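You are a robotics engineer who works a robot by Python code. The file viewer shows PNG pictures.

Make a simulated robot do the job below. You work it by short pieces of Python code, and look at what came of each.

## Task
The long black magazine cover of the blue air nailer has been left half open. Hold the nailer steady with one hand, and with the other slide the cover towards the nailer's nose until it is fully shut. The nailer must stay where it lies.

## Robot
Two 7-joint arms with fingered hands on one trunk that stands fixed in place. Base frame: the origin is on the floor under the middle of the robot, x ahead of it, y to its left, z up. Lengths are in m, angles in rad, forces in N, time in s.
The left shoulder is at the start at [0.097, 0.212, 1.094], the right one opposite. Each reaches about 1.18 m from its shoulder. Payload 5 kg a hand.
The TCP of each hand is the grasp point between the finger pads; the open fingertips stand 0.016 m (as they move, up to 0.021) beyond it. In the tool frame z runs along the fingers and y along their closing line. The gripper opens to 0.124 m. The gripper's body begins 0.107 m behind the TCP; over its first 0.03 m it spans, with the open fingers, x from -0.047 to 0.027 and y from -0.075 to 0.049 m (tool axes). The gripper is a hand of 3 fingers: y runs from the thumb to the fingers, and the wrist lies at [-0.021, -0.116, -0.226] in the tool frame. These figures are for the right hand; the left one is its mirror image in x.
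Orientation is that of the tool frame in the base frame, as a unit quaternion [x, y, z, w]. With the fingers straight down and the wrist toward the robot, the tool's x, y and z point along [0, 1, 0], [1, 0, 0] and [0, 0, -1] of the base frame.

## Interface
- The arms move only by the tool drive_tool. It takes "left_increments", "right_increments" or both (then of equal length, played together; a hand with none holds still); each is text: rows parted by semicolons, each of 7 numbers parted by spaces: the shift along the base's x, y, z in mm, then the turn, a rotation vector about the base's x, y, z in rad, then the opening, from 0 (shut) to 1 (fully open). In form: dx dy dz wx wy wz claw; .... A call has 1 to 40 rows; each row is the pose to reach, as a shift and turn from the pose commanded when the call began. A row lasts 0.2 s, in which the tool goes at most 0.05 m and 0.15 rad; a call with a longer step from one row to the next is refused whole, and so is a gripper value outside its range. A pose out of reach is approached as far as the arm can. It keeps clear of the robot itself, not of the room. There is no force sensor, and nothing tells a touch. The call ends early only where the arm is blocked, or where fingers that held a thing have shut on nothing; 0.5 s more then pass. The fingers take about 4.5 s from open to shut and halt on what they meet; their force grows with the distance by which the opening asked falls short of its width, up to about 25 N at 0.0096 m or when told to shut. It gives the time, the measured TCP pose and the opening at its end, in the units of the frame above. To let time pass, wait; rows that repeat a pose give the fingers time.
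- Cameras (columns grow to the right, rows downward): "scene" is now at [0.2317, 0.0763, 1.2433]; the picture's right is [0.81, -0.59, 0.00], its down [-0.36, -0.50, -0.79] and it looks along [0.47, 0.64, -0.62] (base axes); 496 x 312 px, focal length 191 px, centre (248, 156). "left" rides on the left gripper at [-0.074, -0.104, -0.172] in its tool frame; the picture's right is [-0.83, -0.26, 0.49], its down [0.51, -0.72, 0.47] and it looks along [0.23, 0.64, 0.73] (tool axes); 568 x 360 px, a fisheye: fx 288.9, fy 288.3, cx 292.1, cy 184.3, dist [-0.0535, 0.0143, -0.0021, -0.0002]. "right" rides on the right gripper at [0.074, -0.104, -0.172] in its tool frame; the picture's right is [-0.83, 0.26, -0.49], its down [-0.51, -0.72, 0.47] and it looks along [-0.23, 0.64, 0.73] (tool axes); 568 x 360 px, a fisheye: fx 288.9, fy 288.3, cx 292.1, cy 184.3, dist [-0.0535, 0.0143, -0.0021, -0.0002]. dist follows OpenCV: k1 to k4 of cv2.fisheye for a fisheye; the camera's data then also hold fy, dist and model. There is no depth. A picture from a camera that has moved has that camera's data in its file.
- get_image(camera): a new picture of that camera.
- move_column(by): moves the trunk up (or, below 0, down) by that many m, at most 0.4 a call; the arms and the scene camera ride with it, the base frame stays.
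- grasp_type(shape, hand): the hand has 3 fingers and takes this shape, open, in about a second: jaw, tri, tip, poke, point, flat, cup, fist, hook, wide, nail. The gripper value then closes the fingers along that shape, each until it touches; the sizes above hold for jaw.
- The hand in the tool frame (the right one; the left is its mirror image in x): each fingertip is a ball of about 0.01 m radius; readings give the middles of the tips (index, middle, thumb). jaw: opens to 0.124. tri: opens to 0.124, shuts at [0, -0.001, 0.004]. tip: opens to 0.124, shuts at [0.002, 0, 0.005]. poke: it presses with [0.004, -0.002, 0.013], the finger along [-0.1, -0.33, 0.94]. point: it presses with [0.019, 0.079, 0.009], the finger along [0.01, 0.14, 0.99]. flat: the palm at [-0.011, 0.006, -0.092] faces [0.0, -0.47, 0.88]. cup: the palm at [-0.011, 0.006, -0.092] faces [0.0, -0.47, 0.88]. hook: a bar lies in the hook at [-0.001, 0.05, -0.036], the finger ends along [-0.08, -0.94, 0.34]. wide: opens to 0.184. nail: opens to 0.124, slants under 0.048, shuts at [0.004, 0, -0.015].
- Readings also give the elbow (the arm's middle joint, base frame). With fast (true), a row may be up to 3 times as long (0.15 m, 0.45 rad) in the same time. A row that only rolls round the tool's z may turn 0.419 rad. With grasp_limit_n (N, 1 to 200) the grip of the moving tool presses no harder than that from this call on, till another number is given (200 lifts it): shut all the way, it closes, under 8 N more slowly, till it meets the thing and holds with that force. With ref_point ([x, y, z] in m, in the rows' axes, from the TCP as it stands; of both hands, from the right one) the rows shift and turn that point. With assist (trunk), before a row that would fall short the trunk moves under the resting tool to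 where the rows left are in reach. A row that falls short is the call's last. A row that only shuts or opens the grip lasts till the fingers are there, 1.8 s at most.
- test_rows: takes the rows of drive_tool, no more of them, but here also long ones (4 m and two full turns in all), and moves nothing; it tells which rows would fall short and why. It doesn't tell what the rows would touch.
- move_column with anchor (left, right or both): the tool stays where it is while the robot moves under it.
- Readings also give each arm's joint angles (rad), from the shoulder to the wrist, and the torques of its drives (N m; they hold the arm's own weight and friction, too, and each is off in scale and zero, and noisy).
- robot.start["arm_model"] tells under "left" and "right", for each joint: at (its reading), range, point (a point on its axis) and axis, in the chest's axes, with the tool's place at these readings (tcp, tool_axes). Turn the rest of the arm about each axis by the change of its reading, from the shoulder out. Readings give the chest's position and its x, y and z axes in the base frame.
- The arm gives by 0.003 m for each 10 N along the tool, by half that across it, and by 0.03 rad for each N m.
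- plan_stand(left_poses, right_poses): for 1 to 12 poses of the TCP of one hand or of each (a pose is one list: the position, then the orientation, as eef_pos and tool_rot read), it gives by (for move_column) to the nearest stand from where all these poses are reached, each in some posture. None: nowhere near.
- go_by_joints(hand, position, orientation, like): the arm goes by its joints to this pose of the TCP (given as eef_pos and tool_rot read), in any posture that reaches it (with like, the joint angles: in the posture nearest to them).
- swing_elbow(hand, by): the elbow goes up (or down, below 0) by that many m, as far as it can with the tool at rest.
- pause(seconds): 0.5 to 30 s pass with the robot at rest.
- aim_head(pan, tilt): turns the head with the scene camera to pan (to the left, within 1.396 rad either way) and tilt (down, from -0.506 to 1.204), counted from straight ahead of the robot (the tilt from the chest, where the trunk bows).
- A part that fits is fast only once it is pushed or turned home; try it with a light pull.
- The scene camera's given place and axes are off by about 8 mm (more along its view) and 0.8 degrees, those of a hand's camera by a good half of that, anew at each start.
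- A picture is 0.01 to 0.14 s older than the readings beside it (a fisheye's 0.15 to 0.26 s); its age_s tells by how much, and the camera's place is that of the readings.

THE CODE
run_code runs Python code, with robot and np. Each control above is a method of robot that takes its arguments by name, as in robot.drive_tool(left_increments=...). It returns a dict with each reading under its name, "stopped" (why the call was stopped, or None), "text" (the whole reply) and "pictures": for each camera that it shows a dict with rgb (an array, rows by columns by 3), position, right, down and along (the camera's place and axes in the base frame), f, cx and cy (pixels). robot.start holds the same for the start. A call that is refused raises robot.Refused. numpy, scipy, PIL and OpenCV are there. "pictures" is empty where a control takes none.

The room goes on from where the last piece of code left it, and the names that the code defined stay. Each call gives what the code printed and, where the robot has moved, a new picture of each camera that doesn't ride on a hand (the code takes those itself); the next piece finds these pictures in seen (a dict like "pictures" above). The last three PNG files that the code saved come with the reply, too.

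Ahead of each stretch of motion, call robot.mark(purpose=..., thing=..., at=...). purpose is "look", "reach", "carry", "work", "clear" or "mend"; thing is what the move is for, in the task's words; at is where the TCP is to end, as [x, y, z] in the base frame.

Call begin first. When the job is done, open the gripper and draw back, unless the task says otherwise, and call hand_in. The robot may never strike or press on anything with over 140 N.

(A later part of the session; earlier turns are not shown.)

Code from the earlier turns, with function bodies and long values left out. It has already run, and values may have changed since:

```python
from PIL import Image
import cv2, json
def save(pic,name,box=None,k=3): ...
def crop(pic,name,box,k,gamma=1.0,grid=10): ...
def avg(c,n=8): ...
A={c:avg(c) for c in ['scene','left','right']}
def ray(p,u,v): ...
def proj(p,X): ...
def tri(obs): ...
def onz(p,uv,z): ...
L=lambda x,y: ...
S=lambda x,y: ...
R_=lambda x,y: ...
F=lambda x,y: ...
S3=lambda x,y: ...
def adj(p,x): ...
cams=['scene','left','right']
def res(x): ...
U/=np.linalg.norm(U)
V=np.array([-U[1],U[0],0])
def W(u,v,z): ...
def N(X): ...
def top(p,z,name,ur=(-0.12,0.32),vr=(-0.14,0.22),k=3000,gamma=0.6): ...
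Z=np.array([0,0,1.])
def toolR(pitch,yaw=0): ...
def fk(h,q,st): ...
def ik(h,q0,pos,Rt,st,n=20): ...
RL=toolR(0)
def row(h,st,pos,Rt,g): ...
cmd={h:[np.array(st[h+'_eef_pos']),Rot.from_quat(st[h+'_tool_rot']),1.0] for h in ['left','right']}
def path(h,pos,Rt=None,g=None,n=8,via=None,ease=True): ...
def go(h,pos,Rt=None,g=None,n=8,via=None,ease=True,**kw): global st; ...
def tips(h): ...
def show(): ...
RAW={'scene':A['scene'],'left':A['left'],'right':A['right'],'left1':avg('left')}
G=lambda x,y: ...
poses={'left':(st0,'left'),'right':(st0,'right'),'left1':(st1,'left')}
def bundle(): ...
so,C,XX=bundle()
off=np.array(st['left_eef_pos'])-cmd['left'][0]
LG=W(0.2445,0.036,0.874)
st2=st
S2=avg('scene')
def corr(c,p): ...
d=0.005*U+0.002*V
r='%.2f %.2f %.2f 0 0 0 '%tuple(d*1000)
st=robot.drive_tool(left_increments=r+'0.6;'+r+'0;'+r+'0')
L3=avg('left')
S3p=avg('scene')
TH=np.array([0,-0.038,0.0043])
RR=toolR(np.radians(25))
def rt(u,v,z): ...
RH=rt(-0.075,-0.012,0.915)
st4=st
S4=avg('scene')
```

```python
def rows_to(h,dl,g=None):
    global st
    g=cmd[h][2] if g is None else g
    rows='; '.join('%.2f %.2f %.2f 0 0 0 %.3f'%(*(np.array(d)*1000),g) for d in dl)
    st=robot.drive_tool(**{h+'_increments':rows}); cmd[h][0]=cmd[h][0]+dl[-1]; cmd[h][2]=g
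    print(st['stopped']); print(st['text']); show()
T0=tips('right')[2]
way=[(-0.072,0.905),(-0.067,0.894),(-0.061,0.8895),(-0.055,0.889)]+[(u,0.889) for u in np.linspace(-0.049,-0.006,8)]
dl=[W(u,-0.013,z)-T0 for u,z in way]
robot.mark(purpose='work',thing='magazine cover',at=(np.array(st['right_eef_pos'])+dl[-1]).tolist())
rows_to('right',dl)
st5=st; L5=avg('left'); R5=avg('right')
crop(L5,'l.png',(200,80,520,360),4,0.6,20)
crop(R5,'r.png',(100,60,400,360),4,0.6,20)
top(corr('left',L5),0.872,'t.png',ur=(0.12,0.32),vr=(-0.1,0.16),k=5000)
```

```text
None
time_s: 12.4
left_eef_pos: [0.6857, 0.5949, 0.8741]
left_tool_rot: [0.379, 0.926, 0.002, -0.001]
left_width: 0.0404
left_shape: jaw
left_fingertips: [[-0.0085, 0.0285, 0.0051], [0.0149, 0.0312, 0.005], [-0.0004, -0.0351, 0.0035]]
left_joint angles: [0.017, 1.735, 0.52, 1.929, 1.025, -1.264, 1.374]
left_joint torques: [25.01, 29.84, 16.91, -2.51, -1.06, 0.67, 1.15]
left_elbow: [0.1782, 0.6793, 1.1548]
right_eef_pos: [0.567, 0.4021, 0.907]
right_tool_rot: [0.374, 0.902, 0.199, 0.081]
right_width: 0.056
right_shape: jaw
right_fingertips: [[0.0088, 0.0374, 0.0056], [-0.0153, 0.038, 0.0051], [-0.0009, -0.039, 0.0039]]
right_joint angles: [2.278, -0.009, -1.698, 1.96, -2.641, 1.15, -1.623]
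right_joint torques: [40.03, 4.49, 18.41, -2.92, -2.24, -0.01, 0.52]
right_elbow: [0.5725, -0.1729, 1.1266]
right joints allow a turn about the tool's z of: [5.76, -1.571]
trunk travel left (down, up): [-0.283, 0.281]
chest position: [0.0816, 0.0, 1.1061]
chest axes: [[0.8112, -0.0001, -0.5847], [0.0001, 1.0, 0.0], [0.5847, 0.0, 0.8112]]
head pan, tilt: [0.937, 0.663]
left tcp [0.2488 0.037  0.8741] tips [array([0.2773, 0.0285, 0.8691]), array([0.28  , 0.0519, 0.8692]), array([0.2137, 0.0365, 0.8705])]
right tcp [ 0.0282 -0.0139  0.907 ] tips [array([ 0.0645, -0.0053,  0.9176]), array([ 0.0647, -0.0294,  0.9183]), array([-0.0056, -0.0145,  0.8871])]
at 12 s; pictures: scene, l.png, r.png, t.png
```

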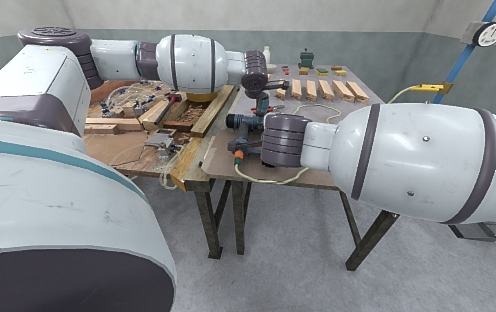

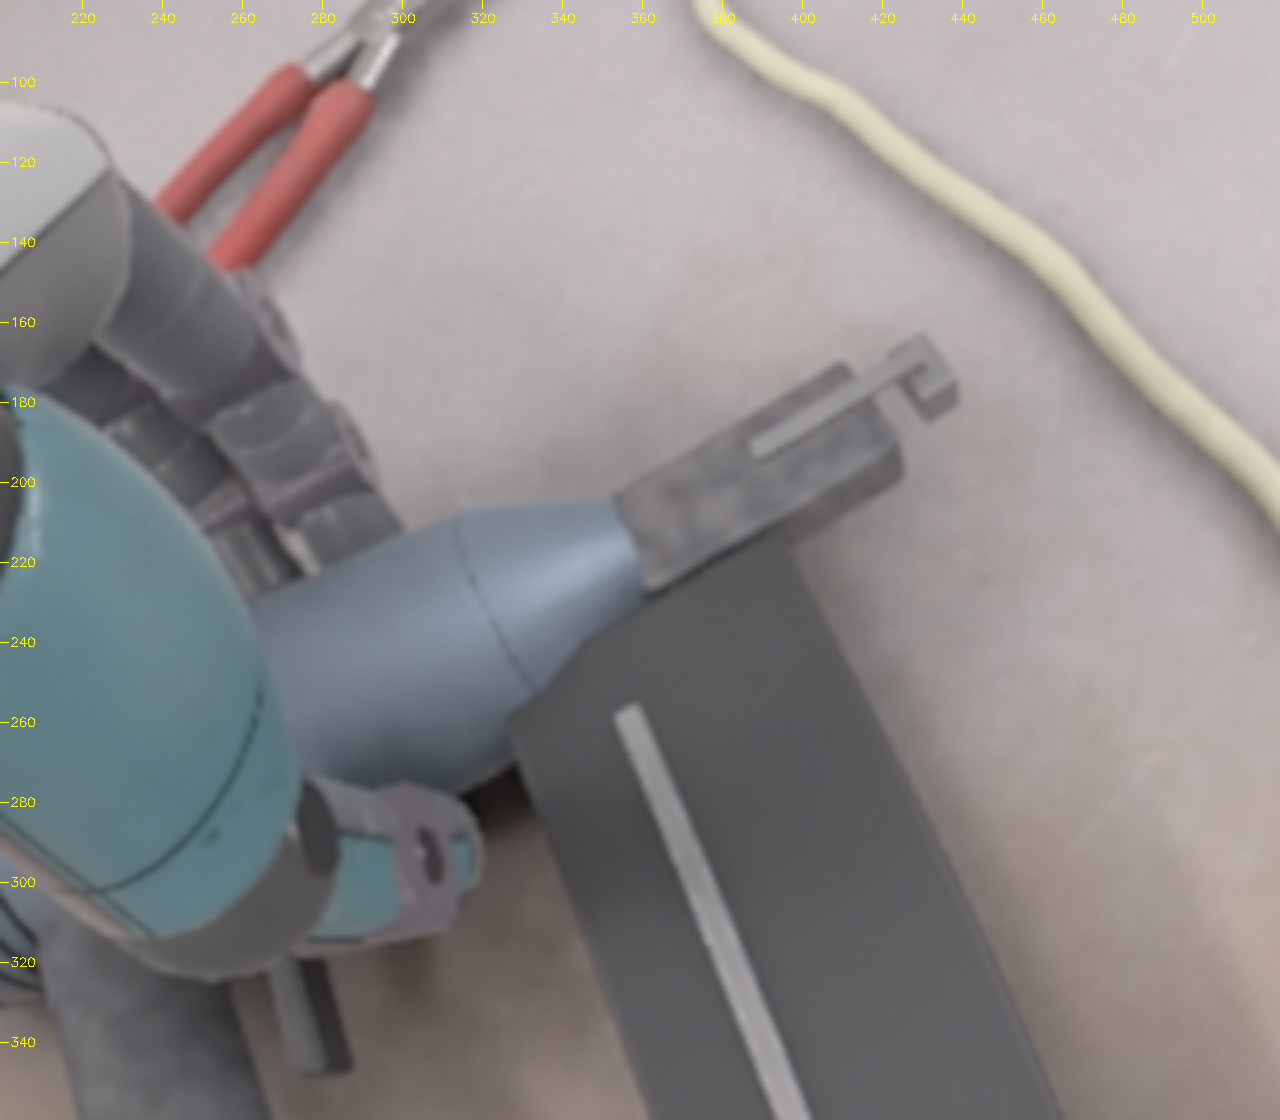

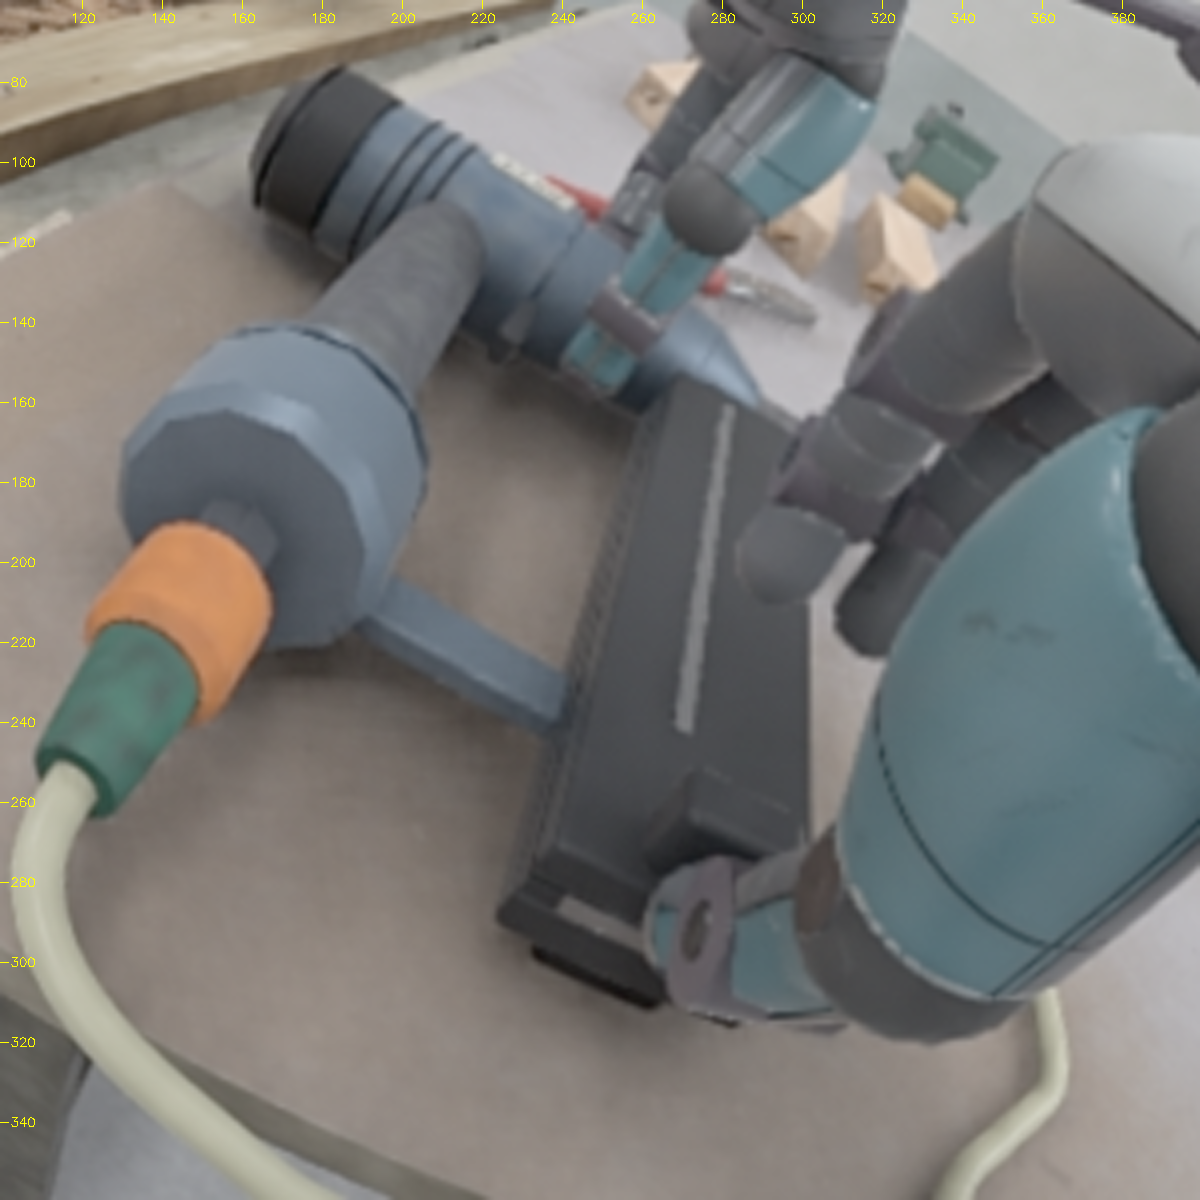

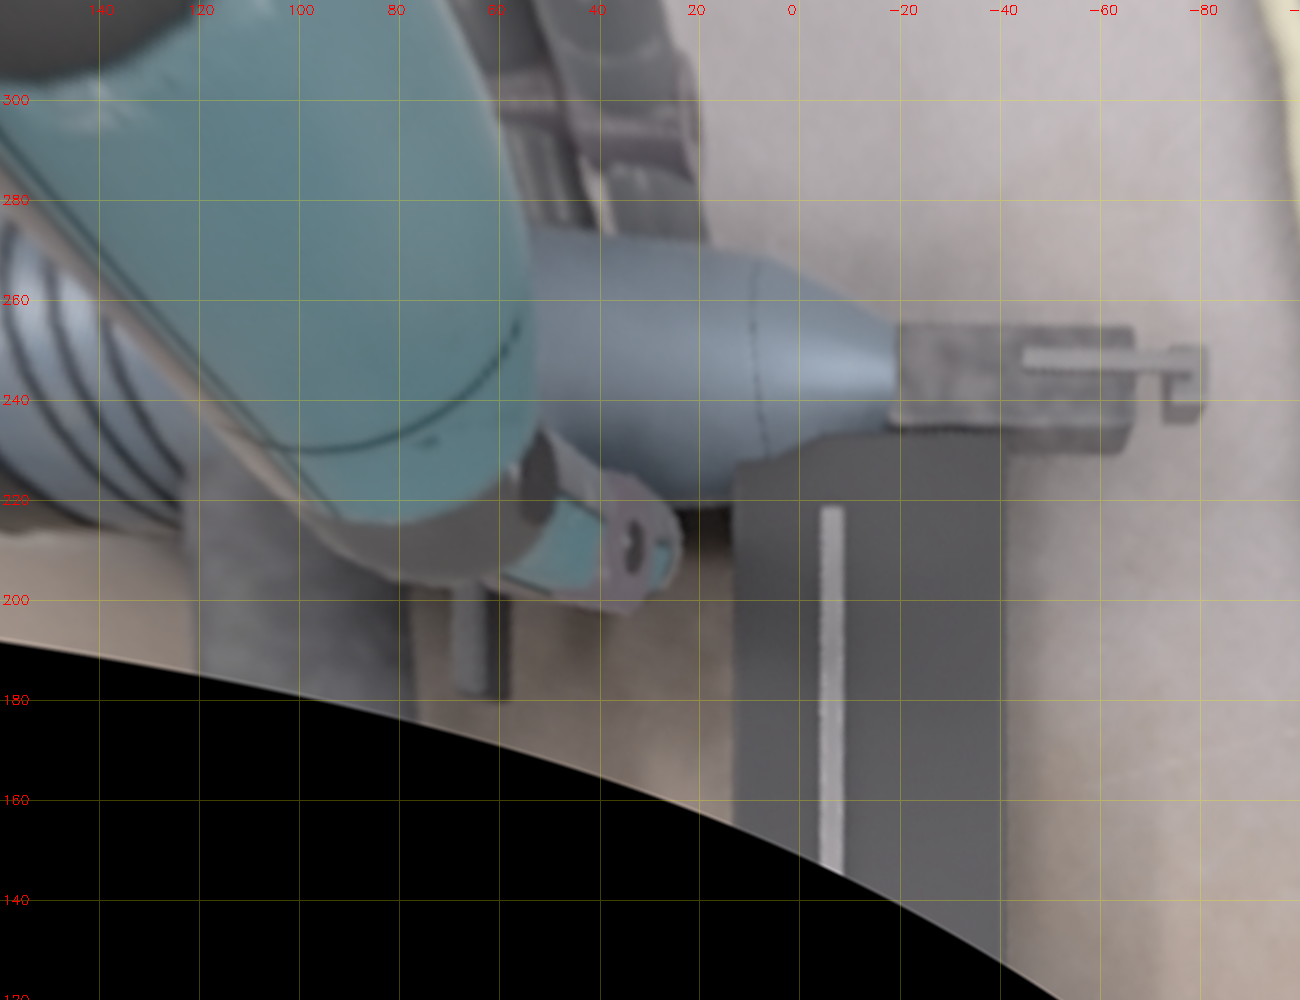

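```python
dl=[0.0025*U,0.005*U]
robot.mark(purpose='work',thing='magazine cover',at=(np.array(st['right_eef_pos'])+dl[-1]).tolist())
rows_to('right',dl)
st6=st; L6=avg('left'); R6=avg('right')
def shift(a,b,box):
    x0,y0,x1,y1=box
    ga=a['rgb'].mean(2).astype(np.float32); gb=b['rgb'].mean(2).astype(np.float32)
    M=np.array([[1,0,x0],[0,1,y0]],np.float32)
    cc,M=cv2.findTransformECC(ga[y0:y1,x0:x1],gb,M,cv2.MOTION_TRANSLATION,(3,100,1e-6),None,3)
    return M[:,2]-[x0,y0],cc
for n,b in dict(stripe=(348,250,368,272),nose=(380,160,445,205),cone=(310,200,365,228),pliers=(240,60,310,130)).items():
    print(n,shift(L5,L6,b), shift(L3,L5,b) if n!='stripe' else '')
crop(L6,'l.png',(200,80,520,360),4,0.6,20)
crop(R6,'r.png',(100,60,400,360),4,0.6,20)
```

```text
None
time_s: 13.3
left_eef_pos: [0.6856, 0.5948, 0.8741]
left_tool_rot: [0.379, 0.925, 0.002, -0.002]
left_width: 0.0404
left_shape: jaw
left_fingertips: [[-0.0085, 0.0285, 0.0051], [0.0149, 0.0312, 0.005], [-0.0002, -0.0337, 0.0048]]
left_joint angles: [0.017, 1.733, 0.52, 1.929, 1.025, -1.264, 1.374]
left_joint torques: [25.73, 29.63, 17.62, -2.4, -0.91, 0.4, 1.04]
left_elbow: [0.1782, 0.6793, 1.1548]
right_eef_pos: [0.569, 0.4035, 0.9079]
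right_tool_rot: [0.373, 0.903, 0.198, 0.08]
right_width: 0.0582
right_shape: jaw
right_fingertips: [[0.0088, 0.0374, 0.0056], [-0.0153, 0.038, 0.0051], [0.0008, -0.0425, 0.0022]]
right_joint angles: [2.278, -0.01, -1.698, 1.95, -2.635, 1.145, -1.627]
right_joint torques: [40.78, 4.39, 18.09, -3.89, -2.3, 0.17, 0.53]
right_elbow: [0.5736, -0.1727, 1.1278]
right joints allow a turn about the tool's z of: [5.76, -1.571]
trunk travel left (down, up): [-0.283, 0.281]
chest position: [0.0815, -0.0002, 1.1061]
chest axes: [[0.8113, 0.0001, -0.5846], [0.0, 1.0, 0.0002], [0.5846, -0.0002, 0.8113]]
head pan, tilt: [0.937, 0.663]
left tcp [0.2487 0.037  0.8741] tips [array([0.2772, 0.0285, 0.869 ]), array([0.2799, 0.0519, 0.8692]), array([0.215 , 0.0368, 0.8692])]
right tcp [ 0.0306 -0.0143  0.9079] tips [array([ 0.0669, -0.0057,  0.9184]), array([ 0.0672, -0.0298,  0.9191]), array([-0.0071, -0.0133,  0.8882])]
stripe (array([-0.0276, -0.269 ]), 0.9994204884333331) 
nose (array([-0.0358, -0.0565]), 0.9995856505470894) (array([-0.0073, -0.3157]), 0.997117360942268)
cone (array([ 0.1216, -0.2136]), 0.9973894196968797) (array([-0.1989, -0.4756]), 0.9839459074093045)
pliers (array([0.023 , 0.0821]), 0.9995274327619559) (array([ 0.2928, -0.3266]), 0.9990867940648099)
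at 13 s; pictures: scene, l.png, r.png
```

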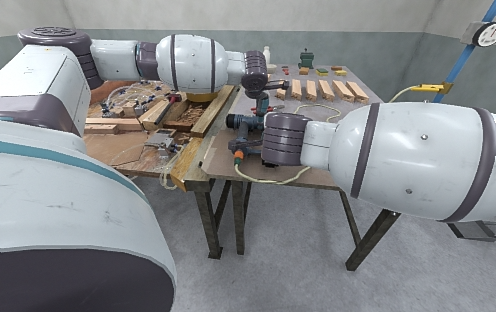

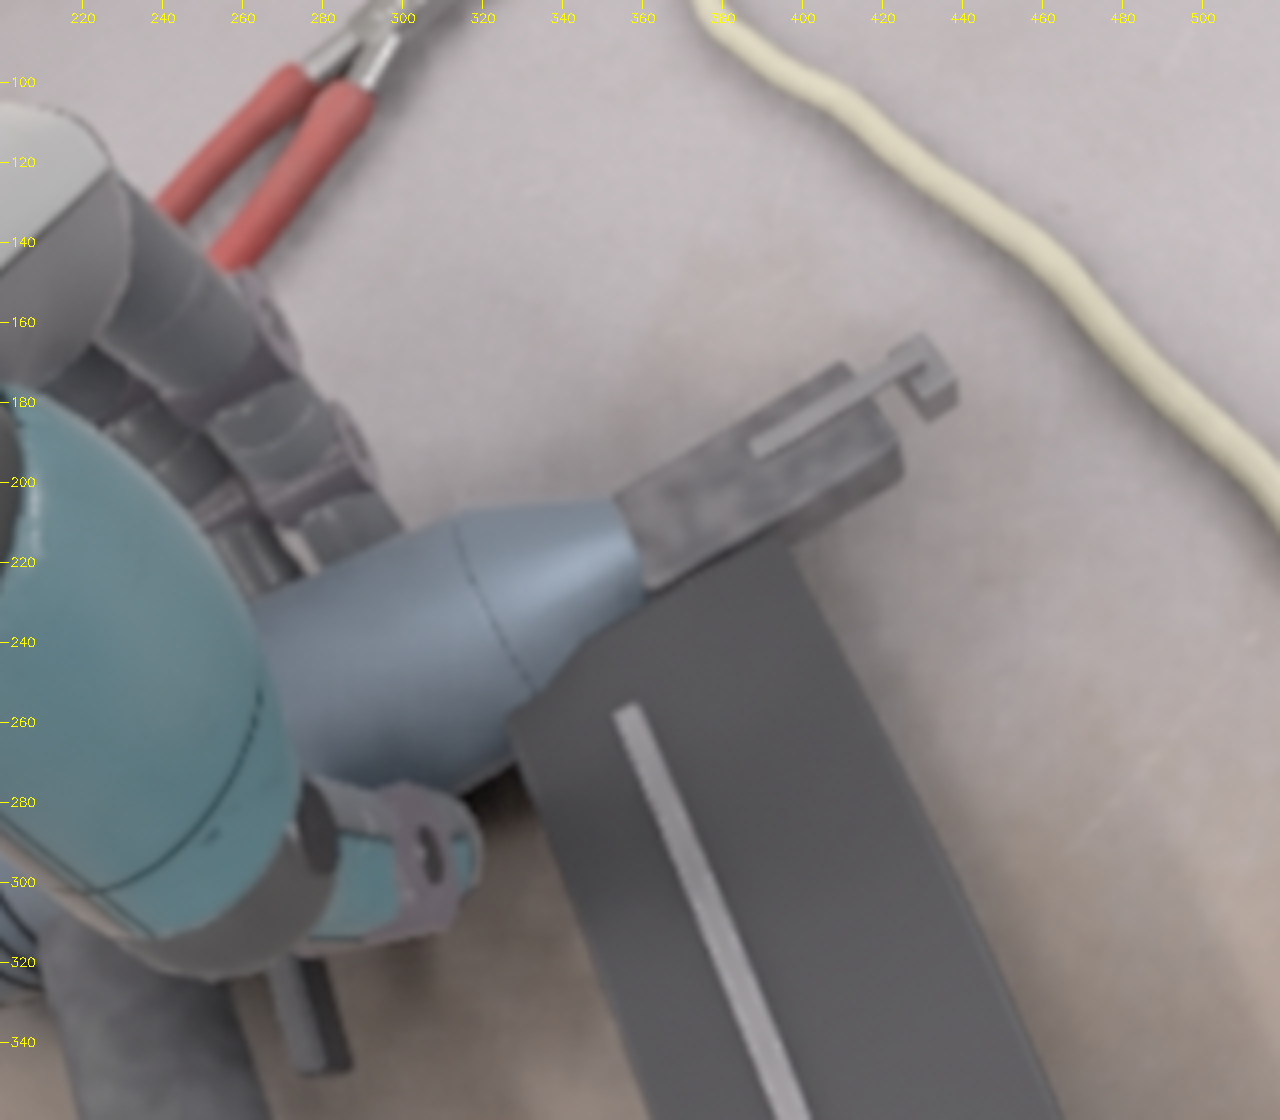

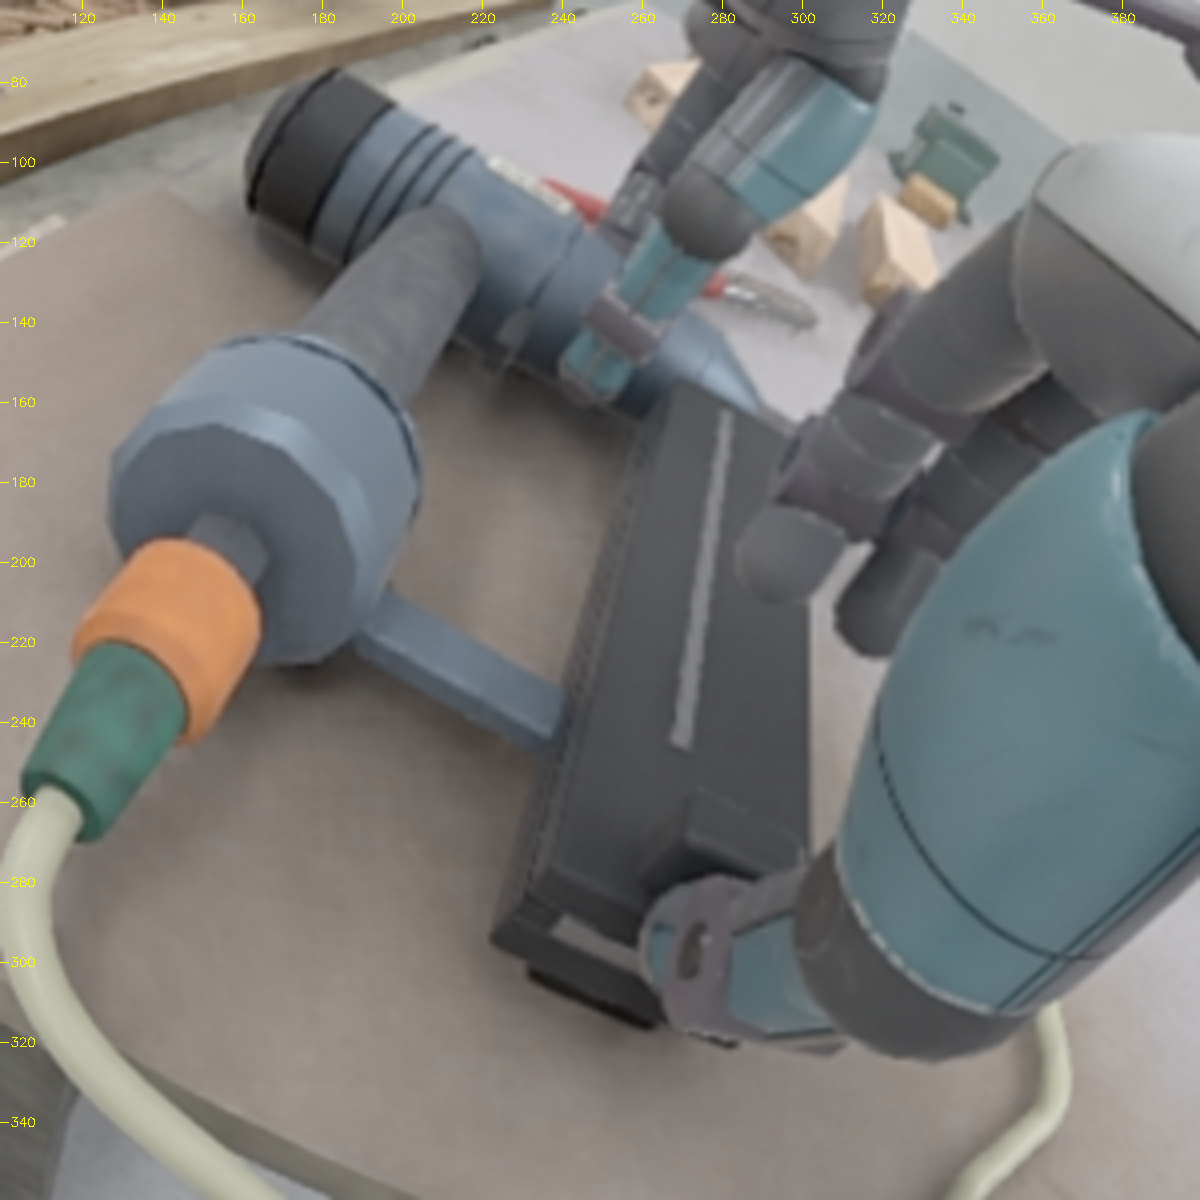

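```python
def crop2(pic,box,k,lo,hi):
    x0,y0,x1,y1=box; a=pic['rgb'][y0:y1,x0:x1].astype(np.float32)
    a=cv2.resize(a,None,fx=k,fy=k,interpolation=cv2.INTER_CUBIC)
    return (np.clip((a-lo)/(hi-lo),0,1)*255).astype(np.uint8)
R6=avg('right',24); L6=avg('left',16)
Image.fromarray(crop2(R6,(210,250,290,325),14,5,90)).save('r.png')
Image.fromarray(np.vstack([crop2(L3,(340,195,430,245),13,10,120),crop2(L6,(340,195,430,245),13,10,120)])).save('l.png')
for nm,uv in dict(baseRearTop=L(1172,474),baseRearBot=L(1171,497),covRearBot=L(1334,495)).items():
    p=C['left']; d=ray(p,*uv); t=(0.013-N(p['position'])[1])/(d@V); print(nm,N(p['position']+t*d))
for nm,p,uv in [('before',L3,(200+730/4-.5,80+966/4-.5)),('after',L6,(200+625/4-.5,80+707/4-.5))]:
    print(nm,N(onz(corr('left',L6),uv,0.879)))
```

```text
baseRearTop [0.002  0.013  0.8664]
baseRearBot [0.0017 0.013  0.8534]
covRearBot [-0.0431  0.013   0.8698]
before [ 0.1715 -0.0072  0.879 ]
after [ 0.216  -0.0077  0.879 ]
at 13 s; pictures: r.png, l.png
```

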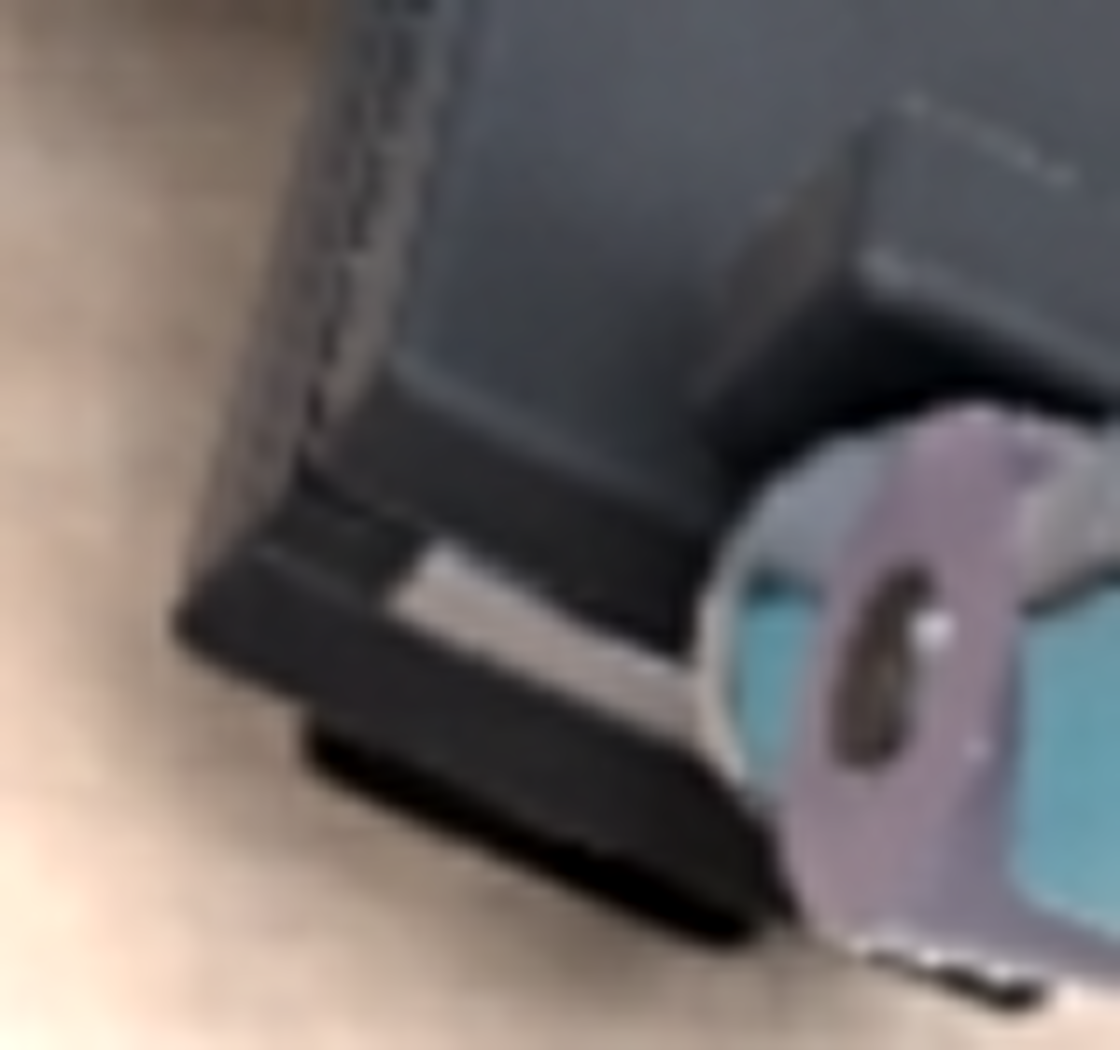

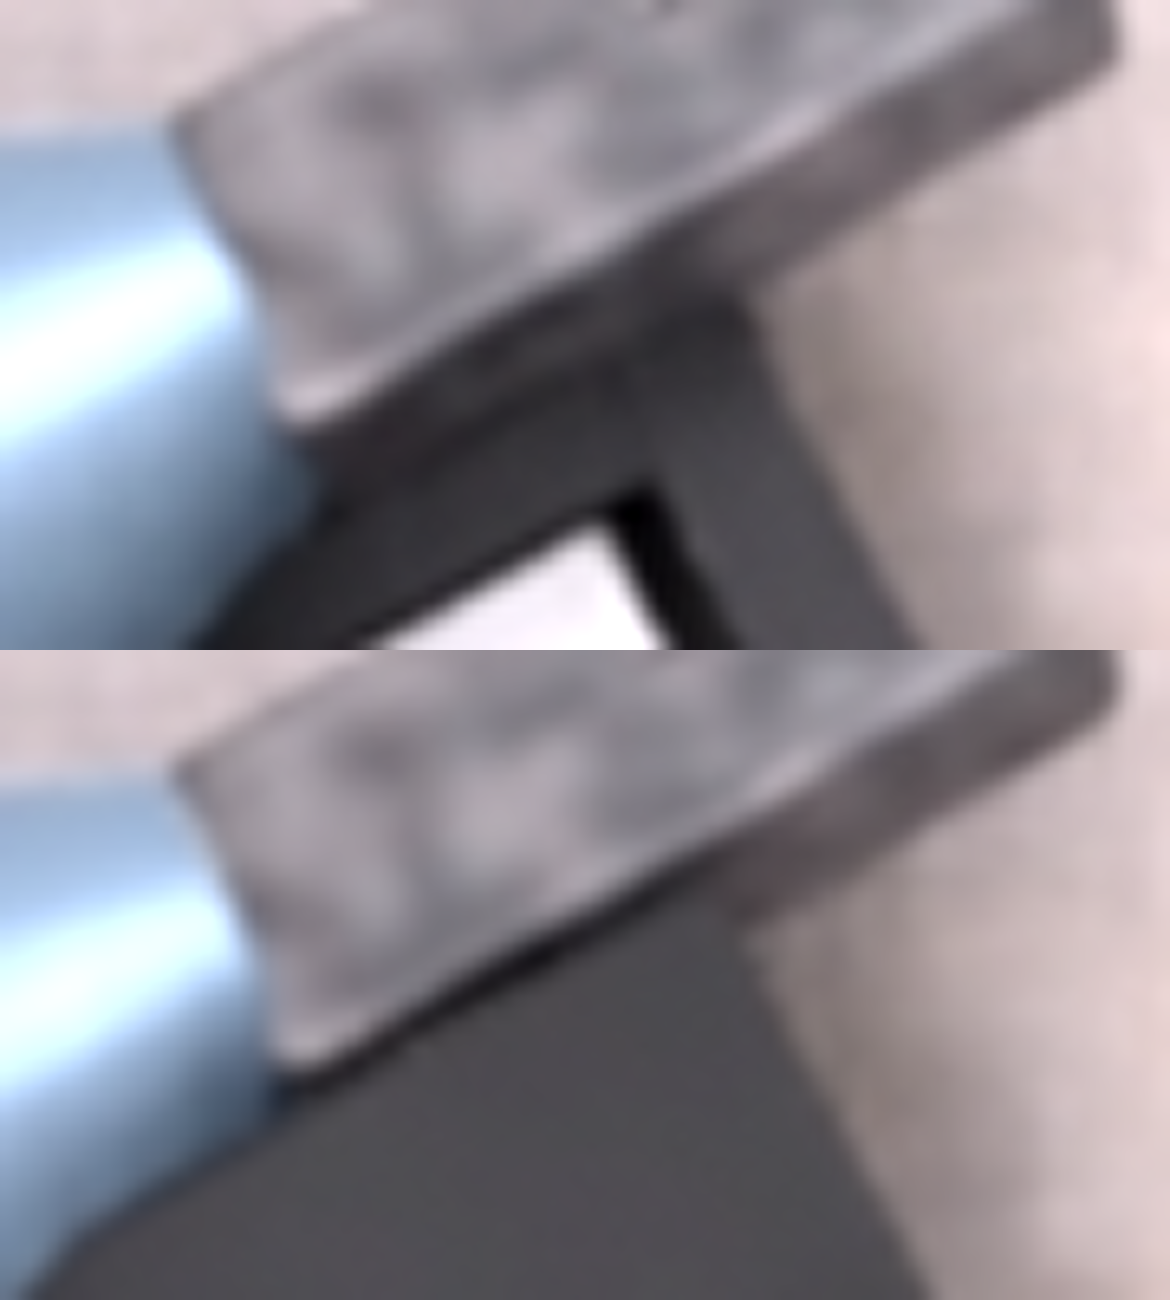

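```python
p=cmd['right'][0]; RE=p-0.07*U-0.10*V+0.12*Z
robot.mark(purpose='clear',thing='magazine cover',at=RE.tolist())
go('right',RE,n=7,via=p-0.045*U+0.03*Z)
L7=avg('left')
for n,b in dict(stripe=(348,250,368,272),nose=(380,160,445,205),pliers=(240,60,310,130)).items(): print(n,shift(L6,L7,b))
crop(L7,'l.png',(200,80,520,360),4,0.6,20)
```

```text
time_s: 15.2
left_eef_pos: [0.6857, 0.5949, 0.8741]
left_tool_rot: [0.379, 0.925, 0.001, -0.002]
left_width: 0.0404
left_shape: jaw
left_fingertips: [[-0.0085, 0.0285, 0.0051], [0.0142, 0.0296, 0.0055], [0.0007, -0.035, 0.0039]]
left_joint angles: [0.017, 1.735, 0.52, 1.929, 1.026, -1.264, 1.374]
left_joint torques: [25.39, 29.28, 17.48, -2.37, -1.02, 0.53, 1.13]
left_elbow: [0.1765, 0.6836, 1.1568]
right_eef_pos: [0.5921, 0.284, 1.0256]
right_tool_rot: [0.374, 0.902, 0.199, 0.08]
right_width: 0.0558
right_shape: jaw
right_fingertips: [[0.0088, 0.0374, 0.0056], [-0.0153, 0.038, 0.0051], [-0.0002, -0.0373, 0.0033]]
right_joint angles: [2.438, 0.276, -1.58, 2.133, -2.398, 1.086, -1.752]
right_joint torques: [41.58, 3.87, 17.67, -5.68, -1.69, 0.04, 0.63]
right_elbow: [0.5544, -0.305, 1.2052]
right joints allow a turn about the tool's z of: [5.411, -0.698]
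trunk travel left (down, up): [-0.283, 0.281]
chest position: [0.0817, 0.0001, 1.1061]
chest axes: [[0.8112, -0.0001, -0.5848], [0.0, 1.0, -0.0001], [0.5848, 0.0001, 0.8112]]
head pan, tilt: [0.937, 0.663]
left tcp [0.2488 0.037  0.8741] tips [array([0.2773, 0.0285, 0.869 ]), array([0.2784, 0.0512, 0.8687]), array([0.2138, 0.0377, 0.8702])]
right tcp [-0.0383 -0.1146  1.0256] tips [array([-0.0019, -0.1061,  1.0362]), array([-0.0018, -0.1302,  1.0368]), array([-0.0708, -0.1145,  1.007 ])]
stripe (array([0.0543, 0.0144]), 0.9994363762735032)
nose (array([-0.1344,  0.0018]), 0.9982771251878811)
pliers (array([-0.0092, -0.0249]), 0.9997913826682656)
at 15 s; pictures: scene, l.png
```

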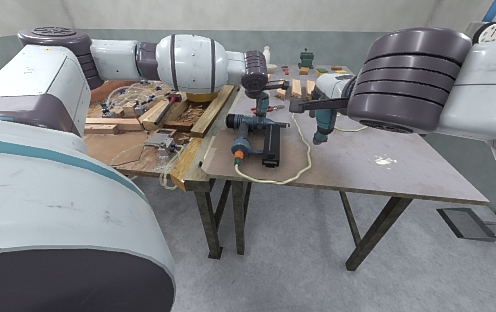

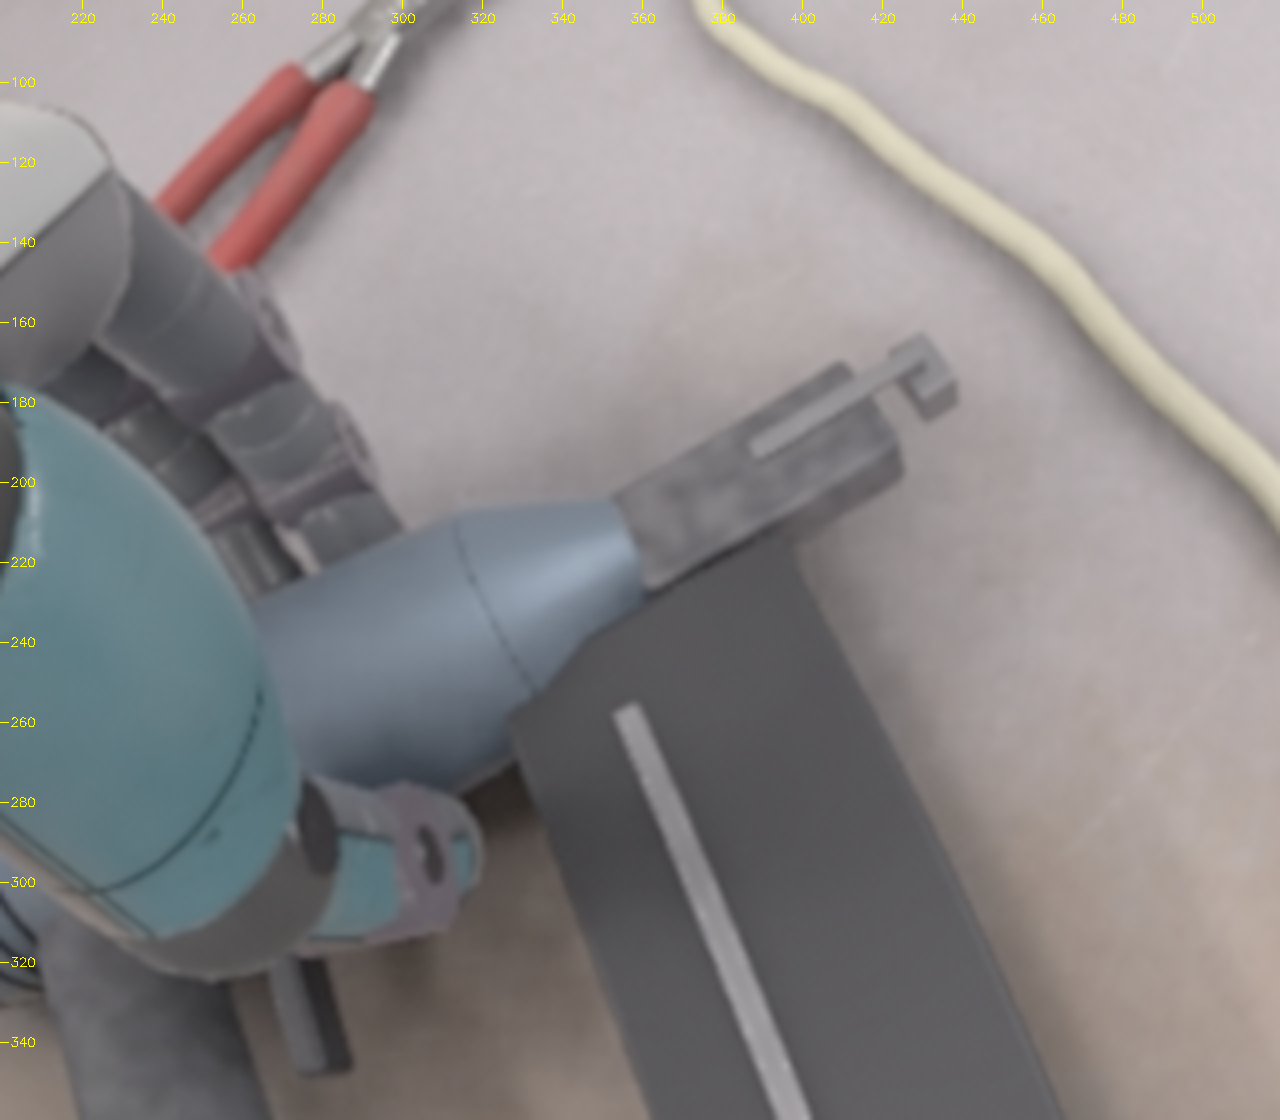

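```python
dl=[(0,0,0,0.62),(0,0,.012,0.66),(0,0,.036,0.70),(-.002,.002,.066,0.74),(-.010,.010,.097,0.78),(-.022,.022,.124,0.82),(-.03,.03,.14,0.85)]
ds=[u*U+v*V+z*Z for u,v,z,g in dl]
robot.mark(purpose='clear',thing='blue air nailer',at=(np.array(st['left_eef_pos'])+ds[-1]).tolist())
st=robot.drive_tool(left_increments='; '.join('%.2f %.2f %.2f 0 0 0 %.2f'%(*(d*1000),r[3]) for d,r in zip(ds,dl)))
print(st['stopped']);print(st['text']); show()
S8=avg('scene'); L8=avg('left')
for n,b in dict(head=(222,108,262,135),butt=(226,134,256,170),nose=(276,116,294,127),pliers=(246,101,288,113)).items(): print(n,shift(A['scene'],S8,b))
Image.fromarray(np.hstack([crop2(A['scene'],(215,95,305,190),8,0,190),crop2(S8,(215,95,305,190),8,0,190)])).save('s.png')
crop(L8,'l.png',(250,140,530,360),4,0.6,20)
```

```text
None
time_s: 18.2
left_eef_pos: [0.6424, 0.5943, 1.0118]
left_tool_rot: [0.379, 0.925, 0.002, 0.001]
left_width: 0.1083
left_shape: jaw
left_fingertips: [[-0.0079, 0.062, 0.0045], [0.0155, 0.062, 0.0055], [0.0012, -0.064, 0.0037]]
left_joint angles: [0.276, 1.648, 0.614, 1.983, 1.133, -1.557, 1.194]
left_joint torques: [22.99, 34.41, 17.34, -4.12, -1.44, 0.76, 1.19]
left_elbow: [0.1475, 0.6886, 1.1402]
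right_eef_pos: [0.5925, 0.2839, 1.0254]
right_tool_rot: [0.374, 0.902, 0.199, 0.08]
right_width: 0.0558
right_shape: jaw
right_fingertips: [[0.0088, 0.0374, 0.0056], [-0.0153, 0.038, 0.0051], [-0.0002, -0.0373, 0.0033]]
right_joint angles: [2.438, 0.274, -1.58, 2.133, -2.398, 1.086, -1.752]
right_joint torques: [40.81, 3.92, 17.43, -5.82, -1.61, 0.01, 0.63]
right_elbow: [0.5547, -0.3085, 1.207]
left joints allow a turn about the tool's z of: [3.84, -2.269]
trunk travel left (down, up): [-0.283, 0.281]
chest position: [0.0815, 0.0, 1.1061]
chest axes: [[0.8113, 0.0, -0.5846], [0.0, 1.0, 0.0], [0.5846, 0.0, 0.8113]]
head pan, tilt: [0.937, 0.663]
left tcp [0.218  0.0674 1.0118] tips [array([0.28  , 0.0595, 1.0076]), array([0.28  , 0.0829, 1.0066]), array([0.154 , 0.0686, 1.0078])]
right tcp [-0.0381 -0.115   1.0254] tips [array([-0.0017, -0.1065,  1.036 ]), array([-0.0016, -0.1306,  1.0366]), array([-0.0706, -0.1149,  1.0068])]
head (array([-0.038 ,  0.0881]), 0.9840175240025617)
butt (array([0.373 , 0.0926]), 0.9804311160057388)
nose (array([-0.2137, -0.1104]), 0.9973967420083429)
pliers (array([-0.2647,  0.2281]), 0.9676956878709517)
at 18 s; pictures: scene, s.png, l.png
```

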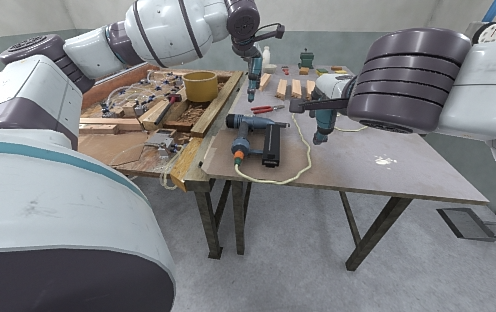

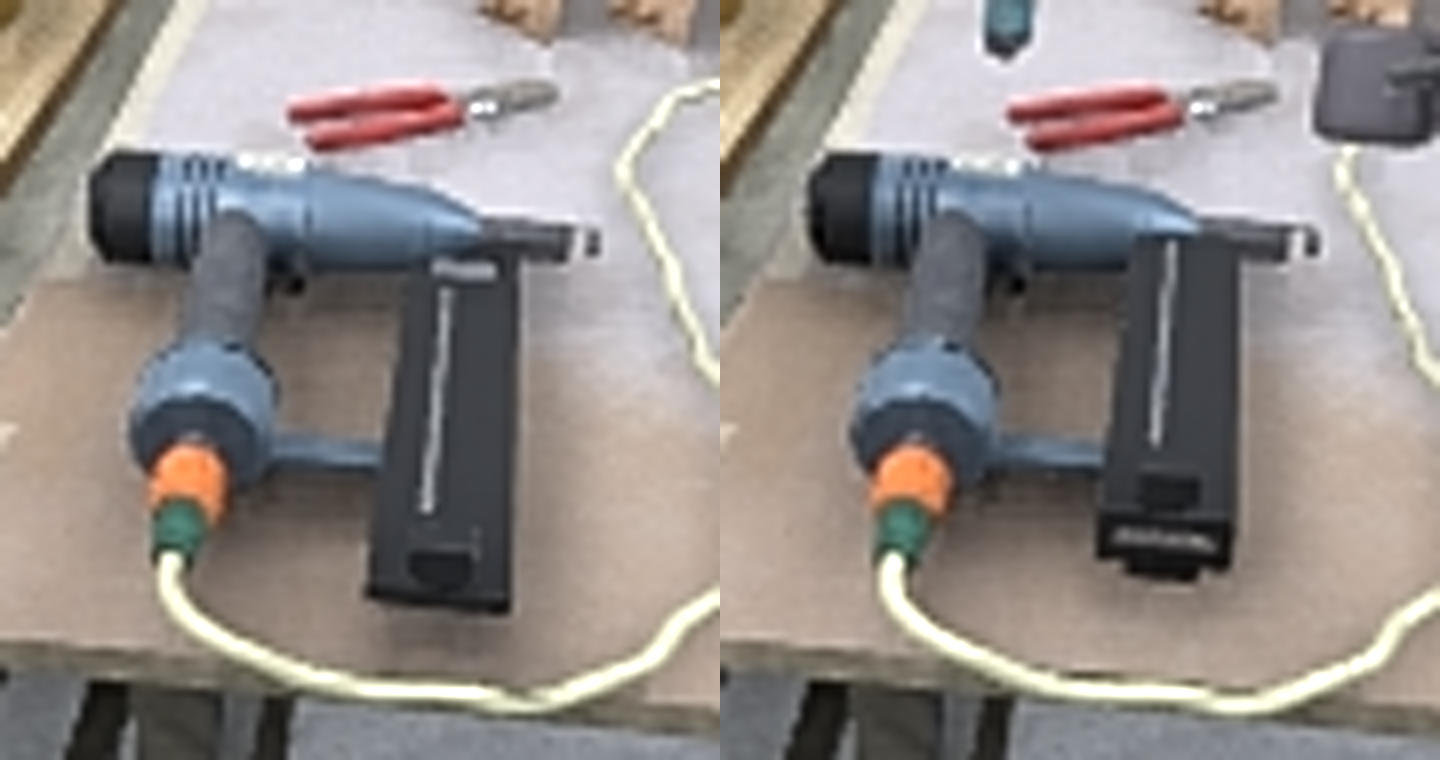

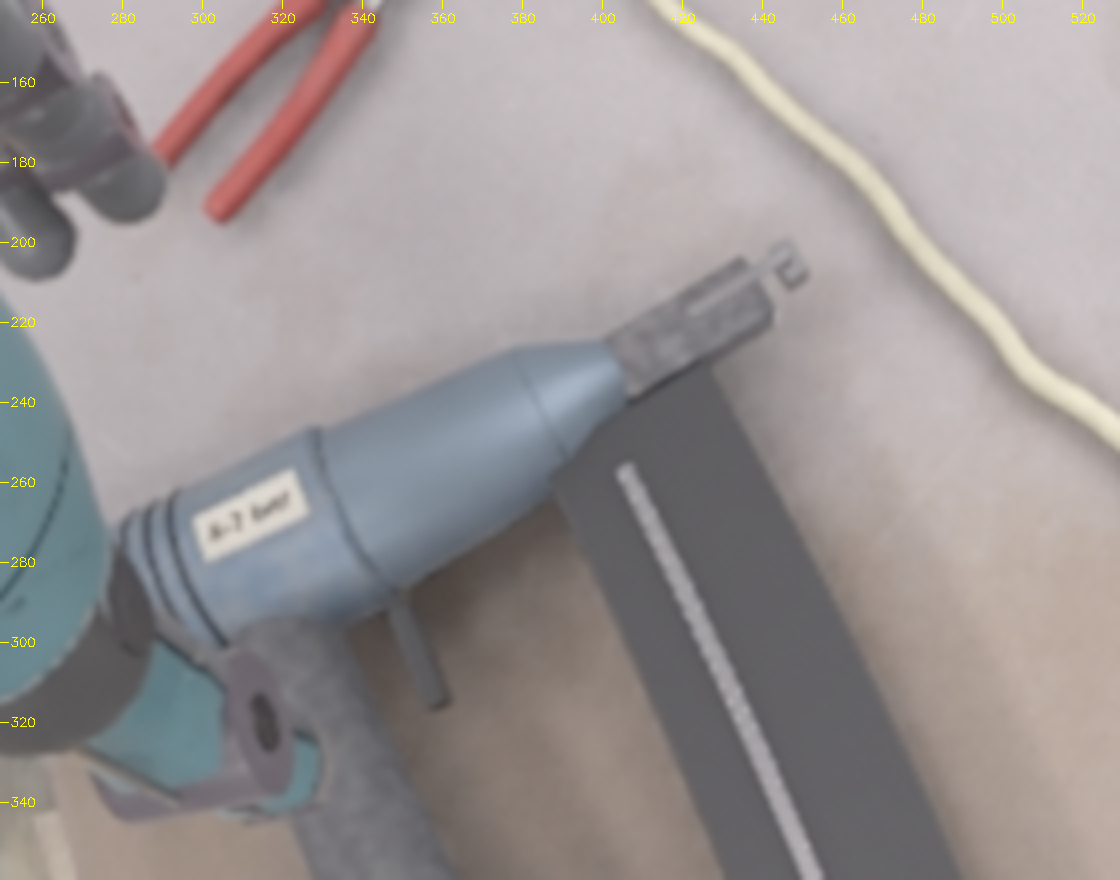

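Request:
hand_in()

```text
Handed in.
```

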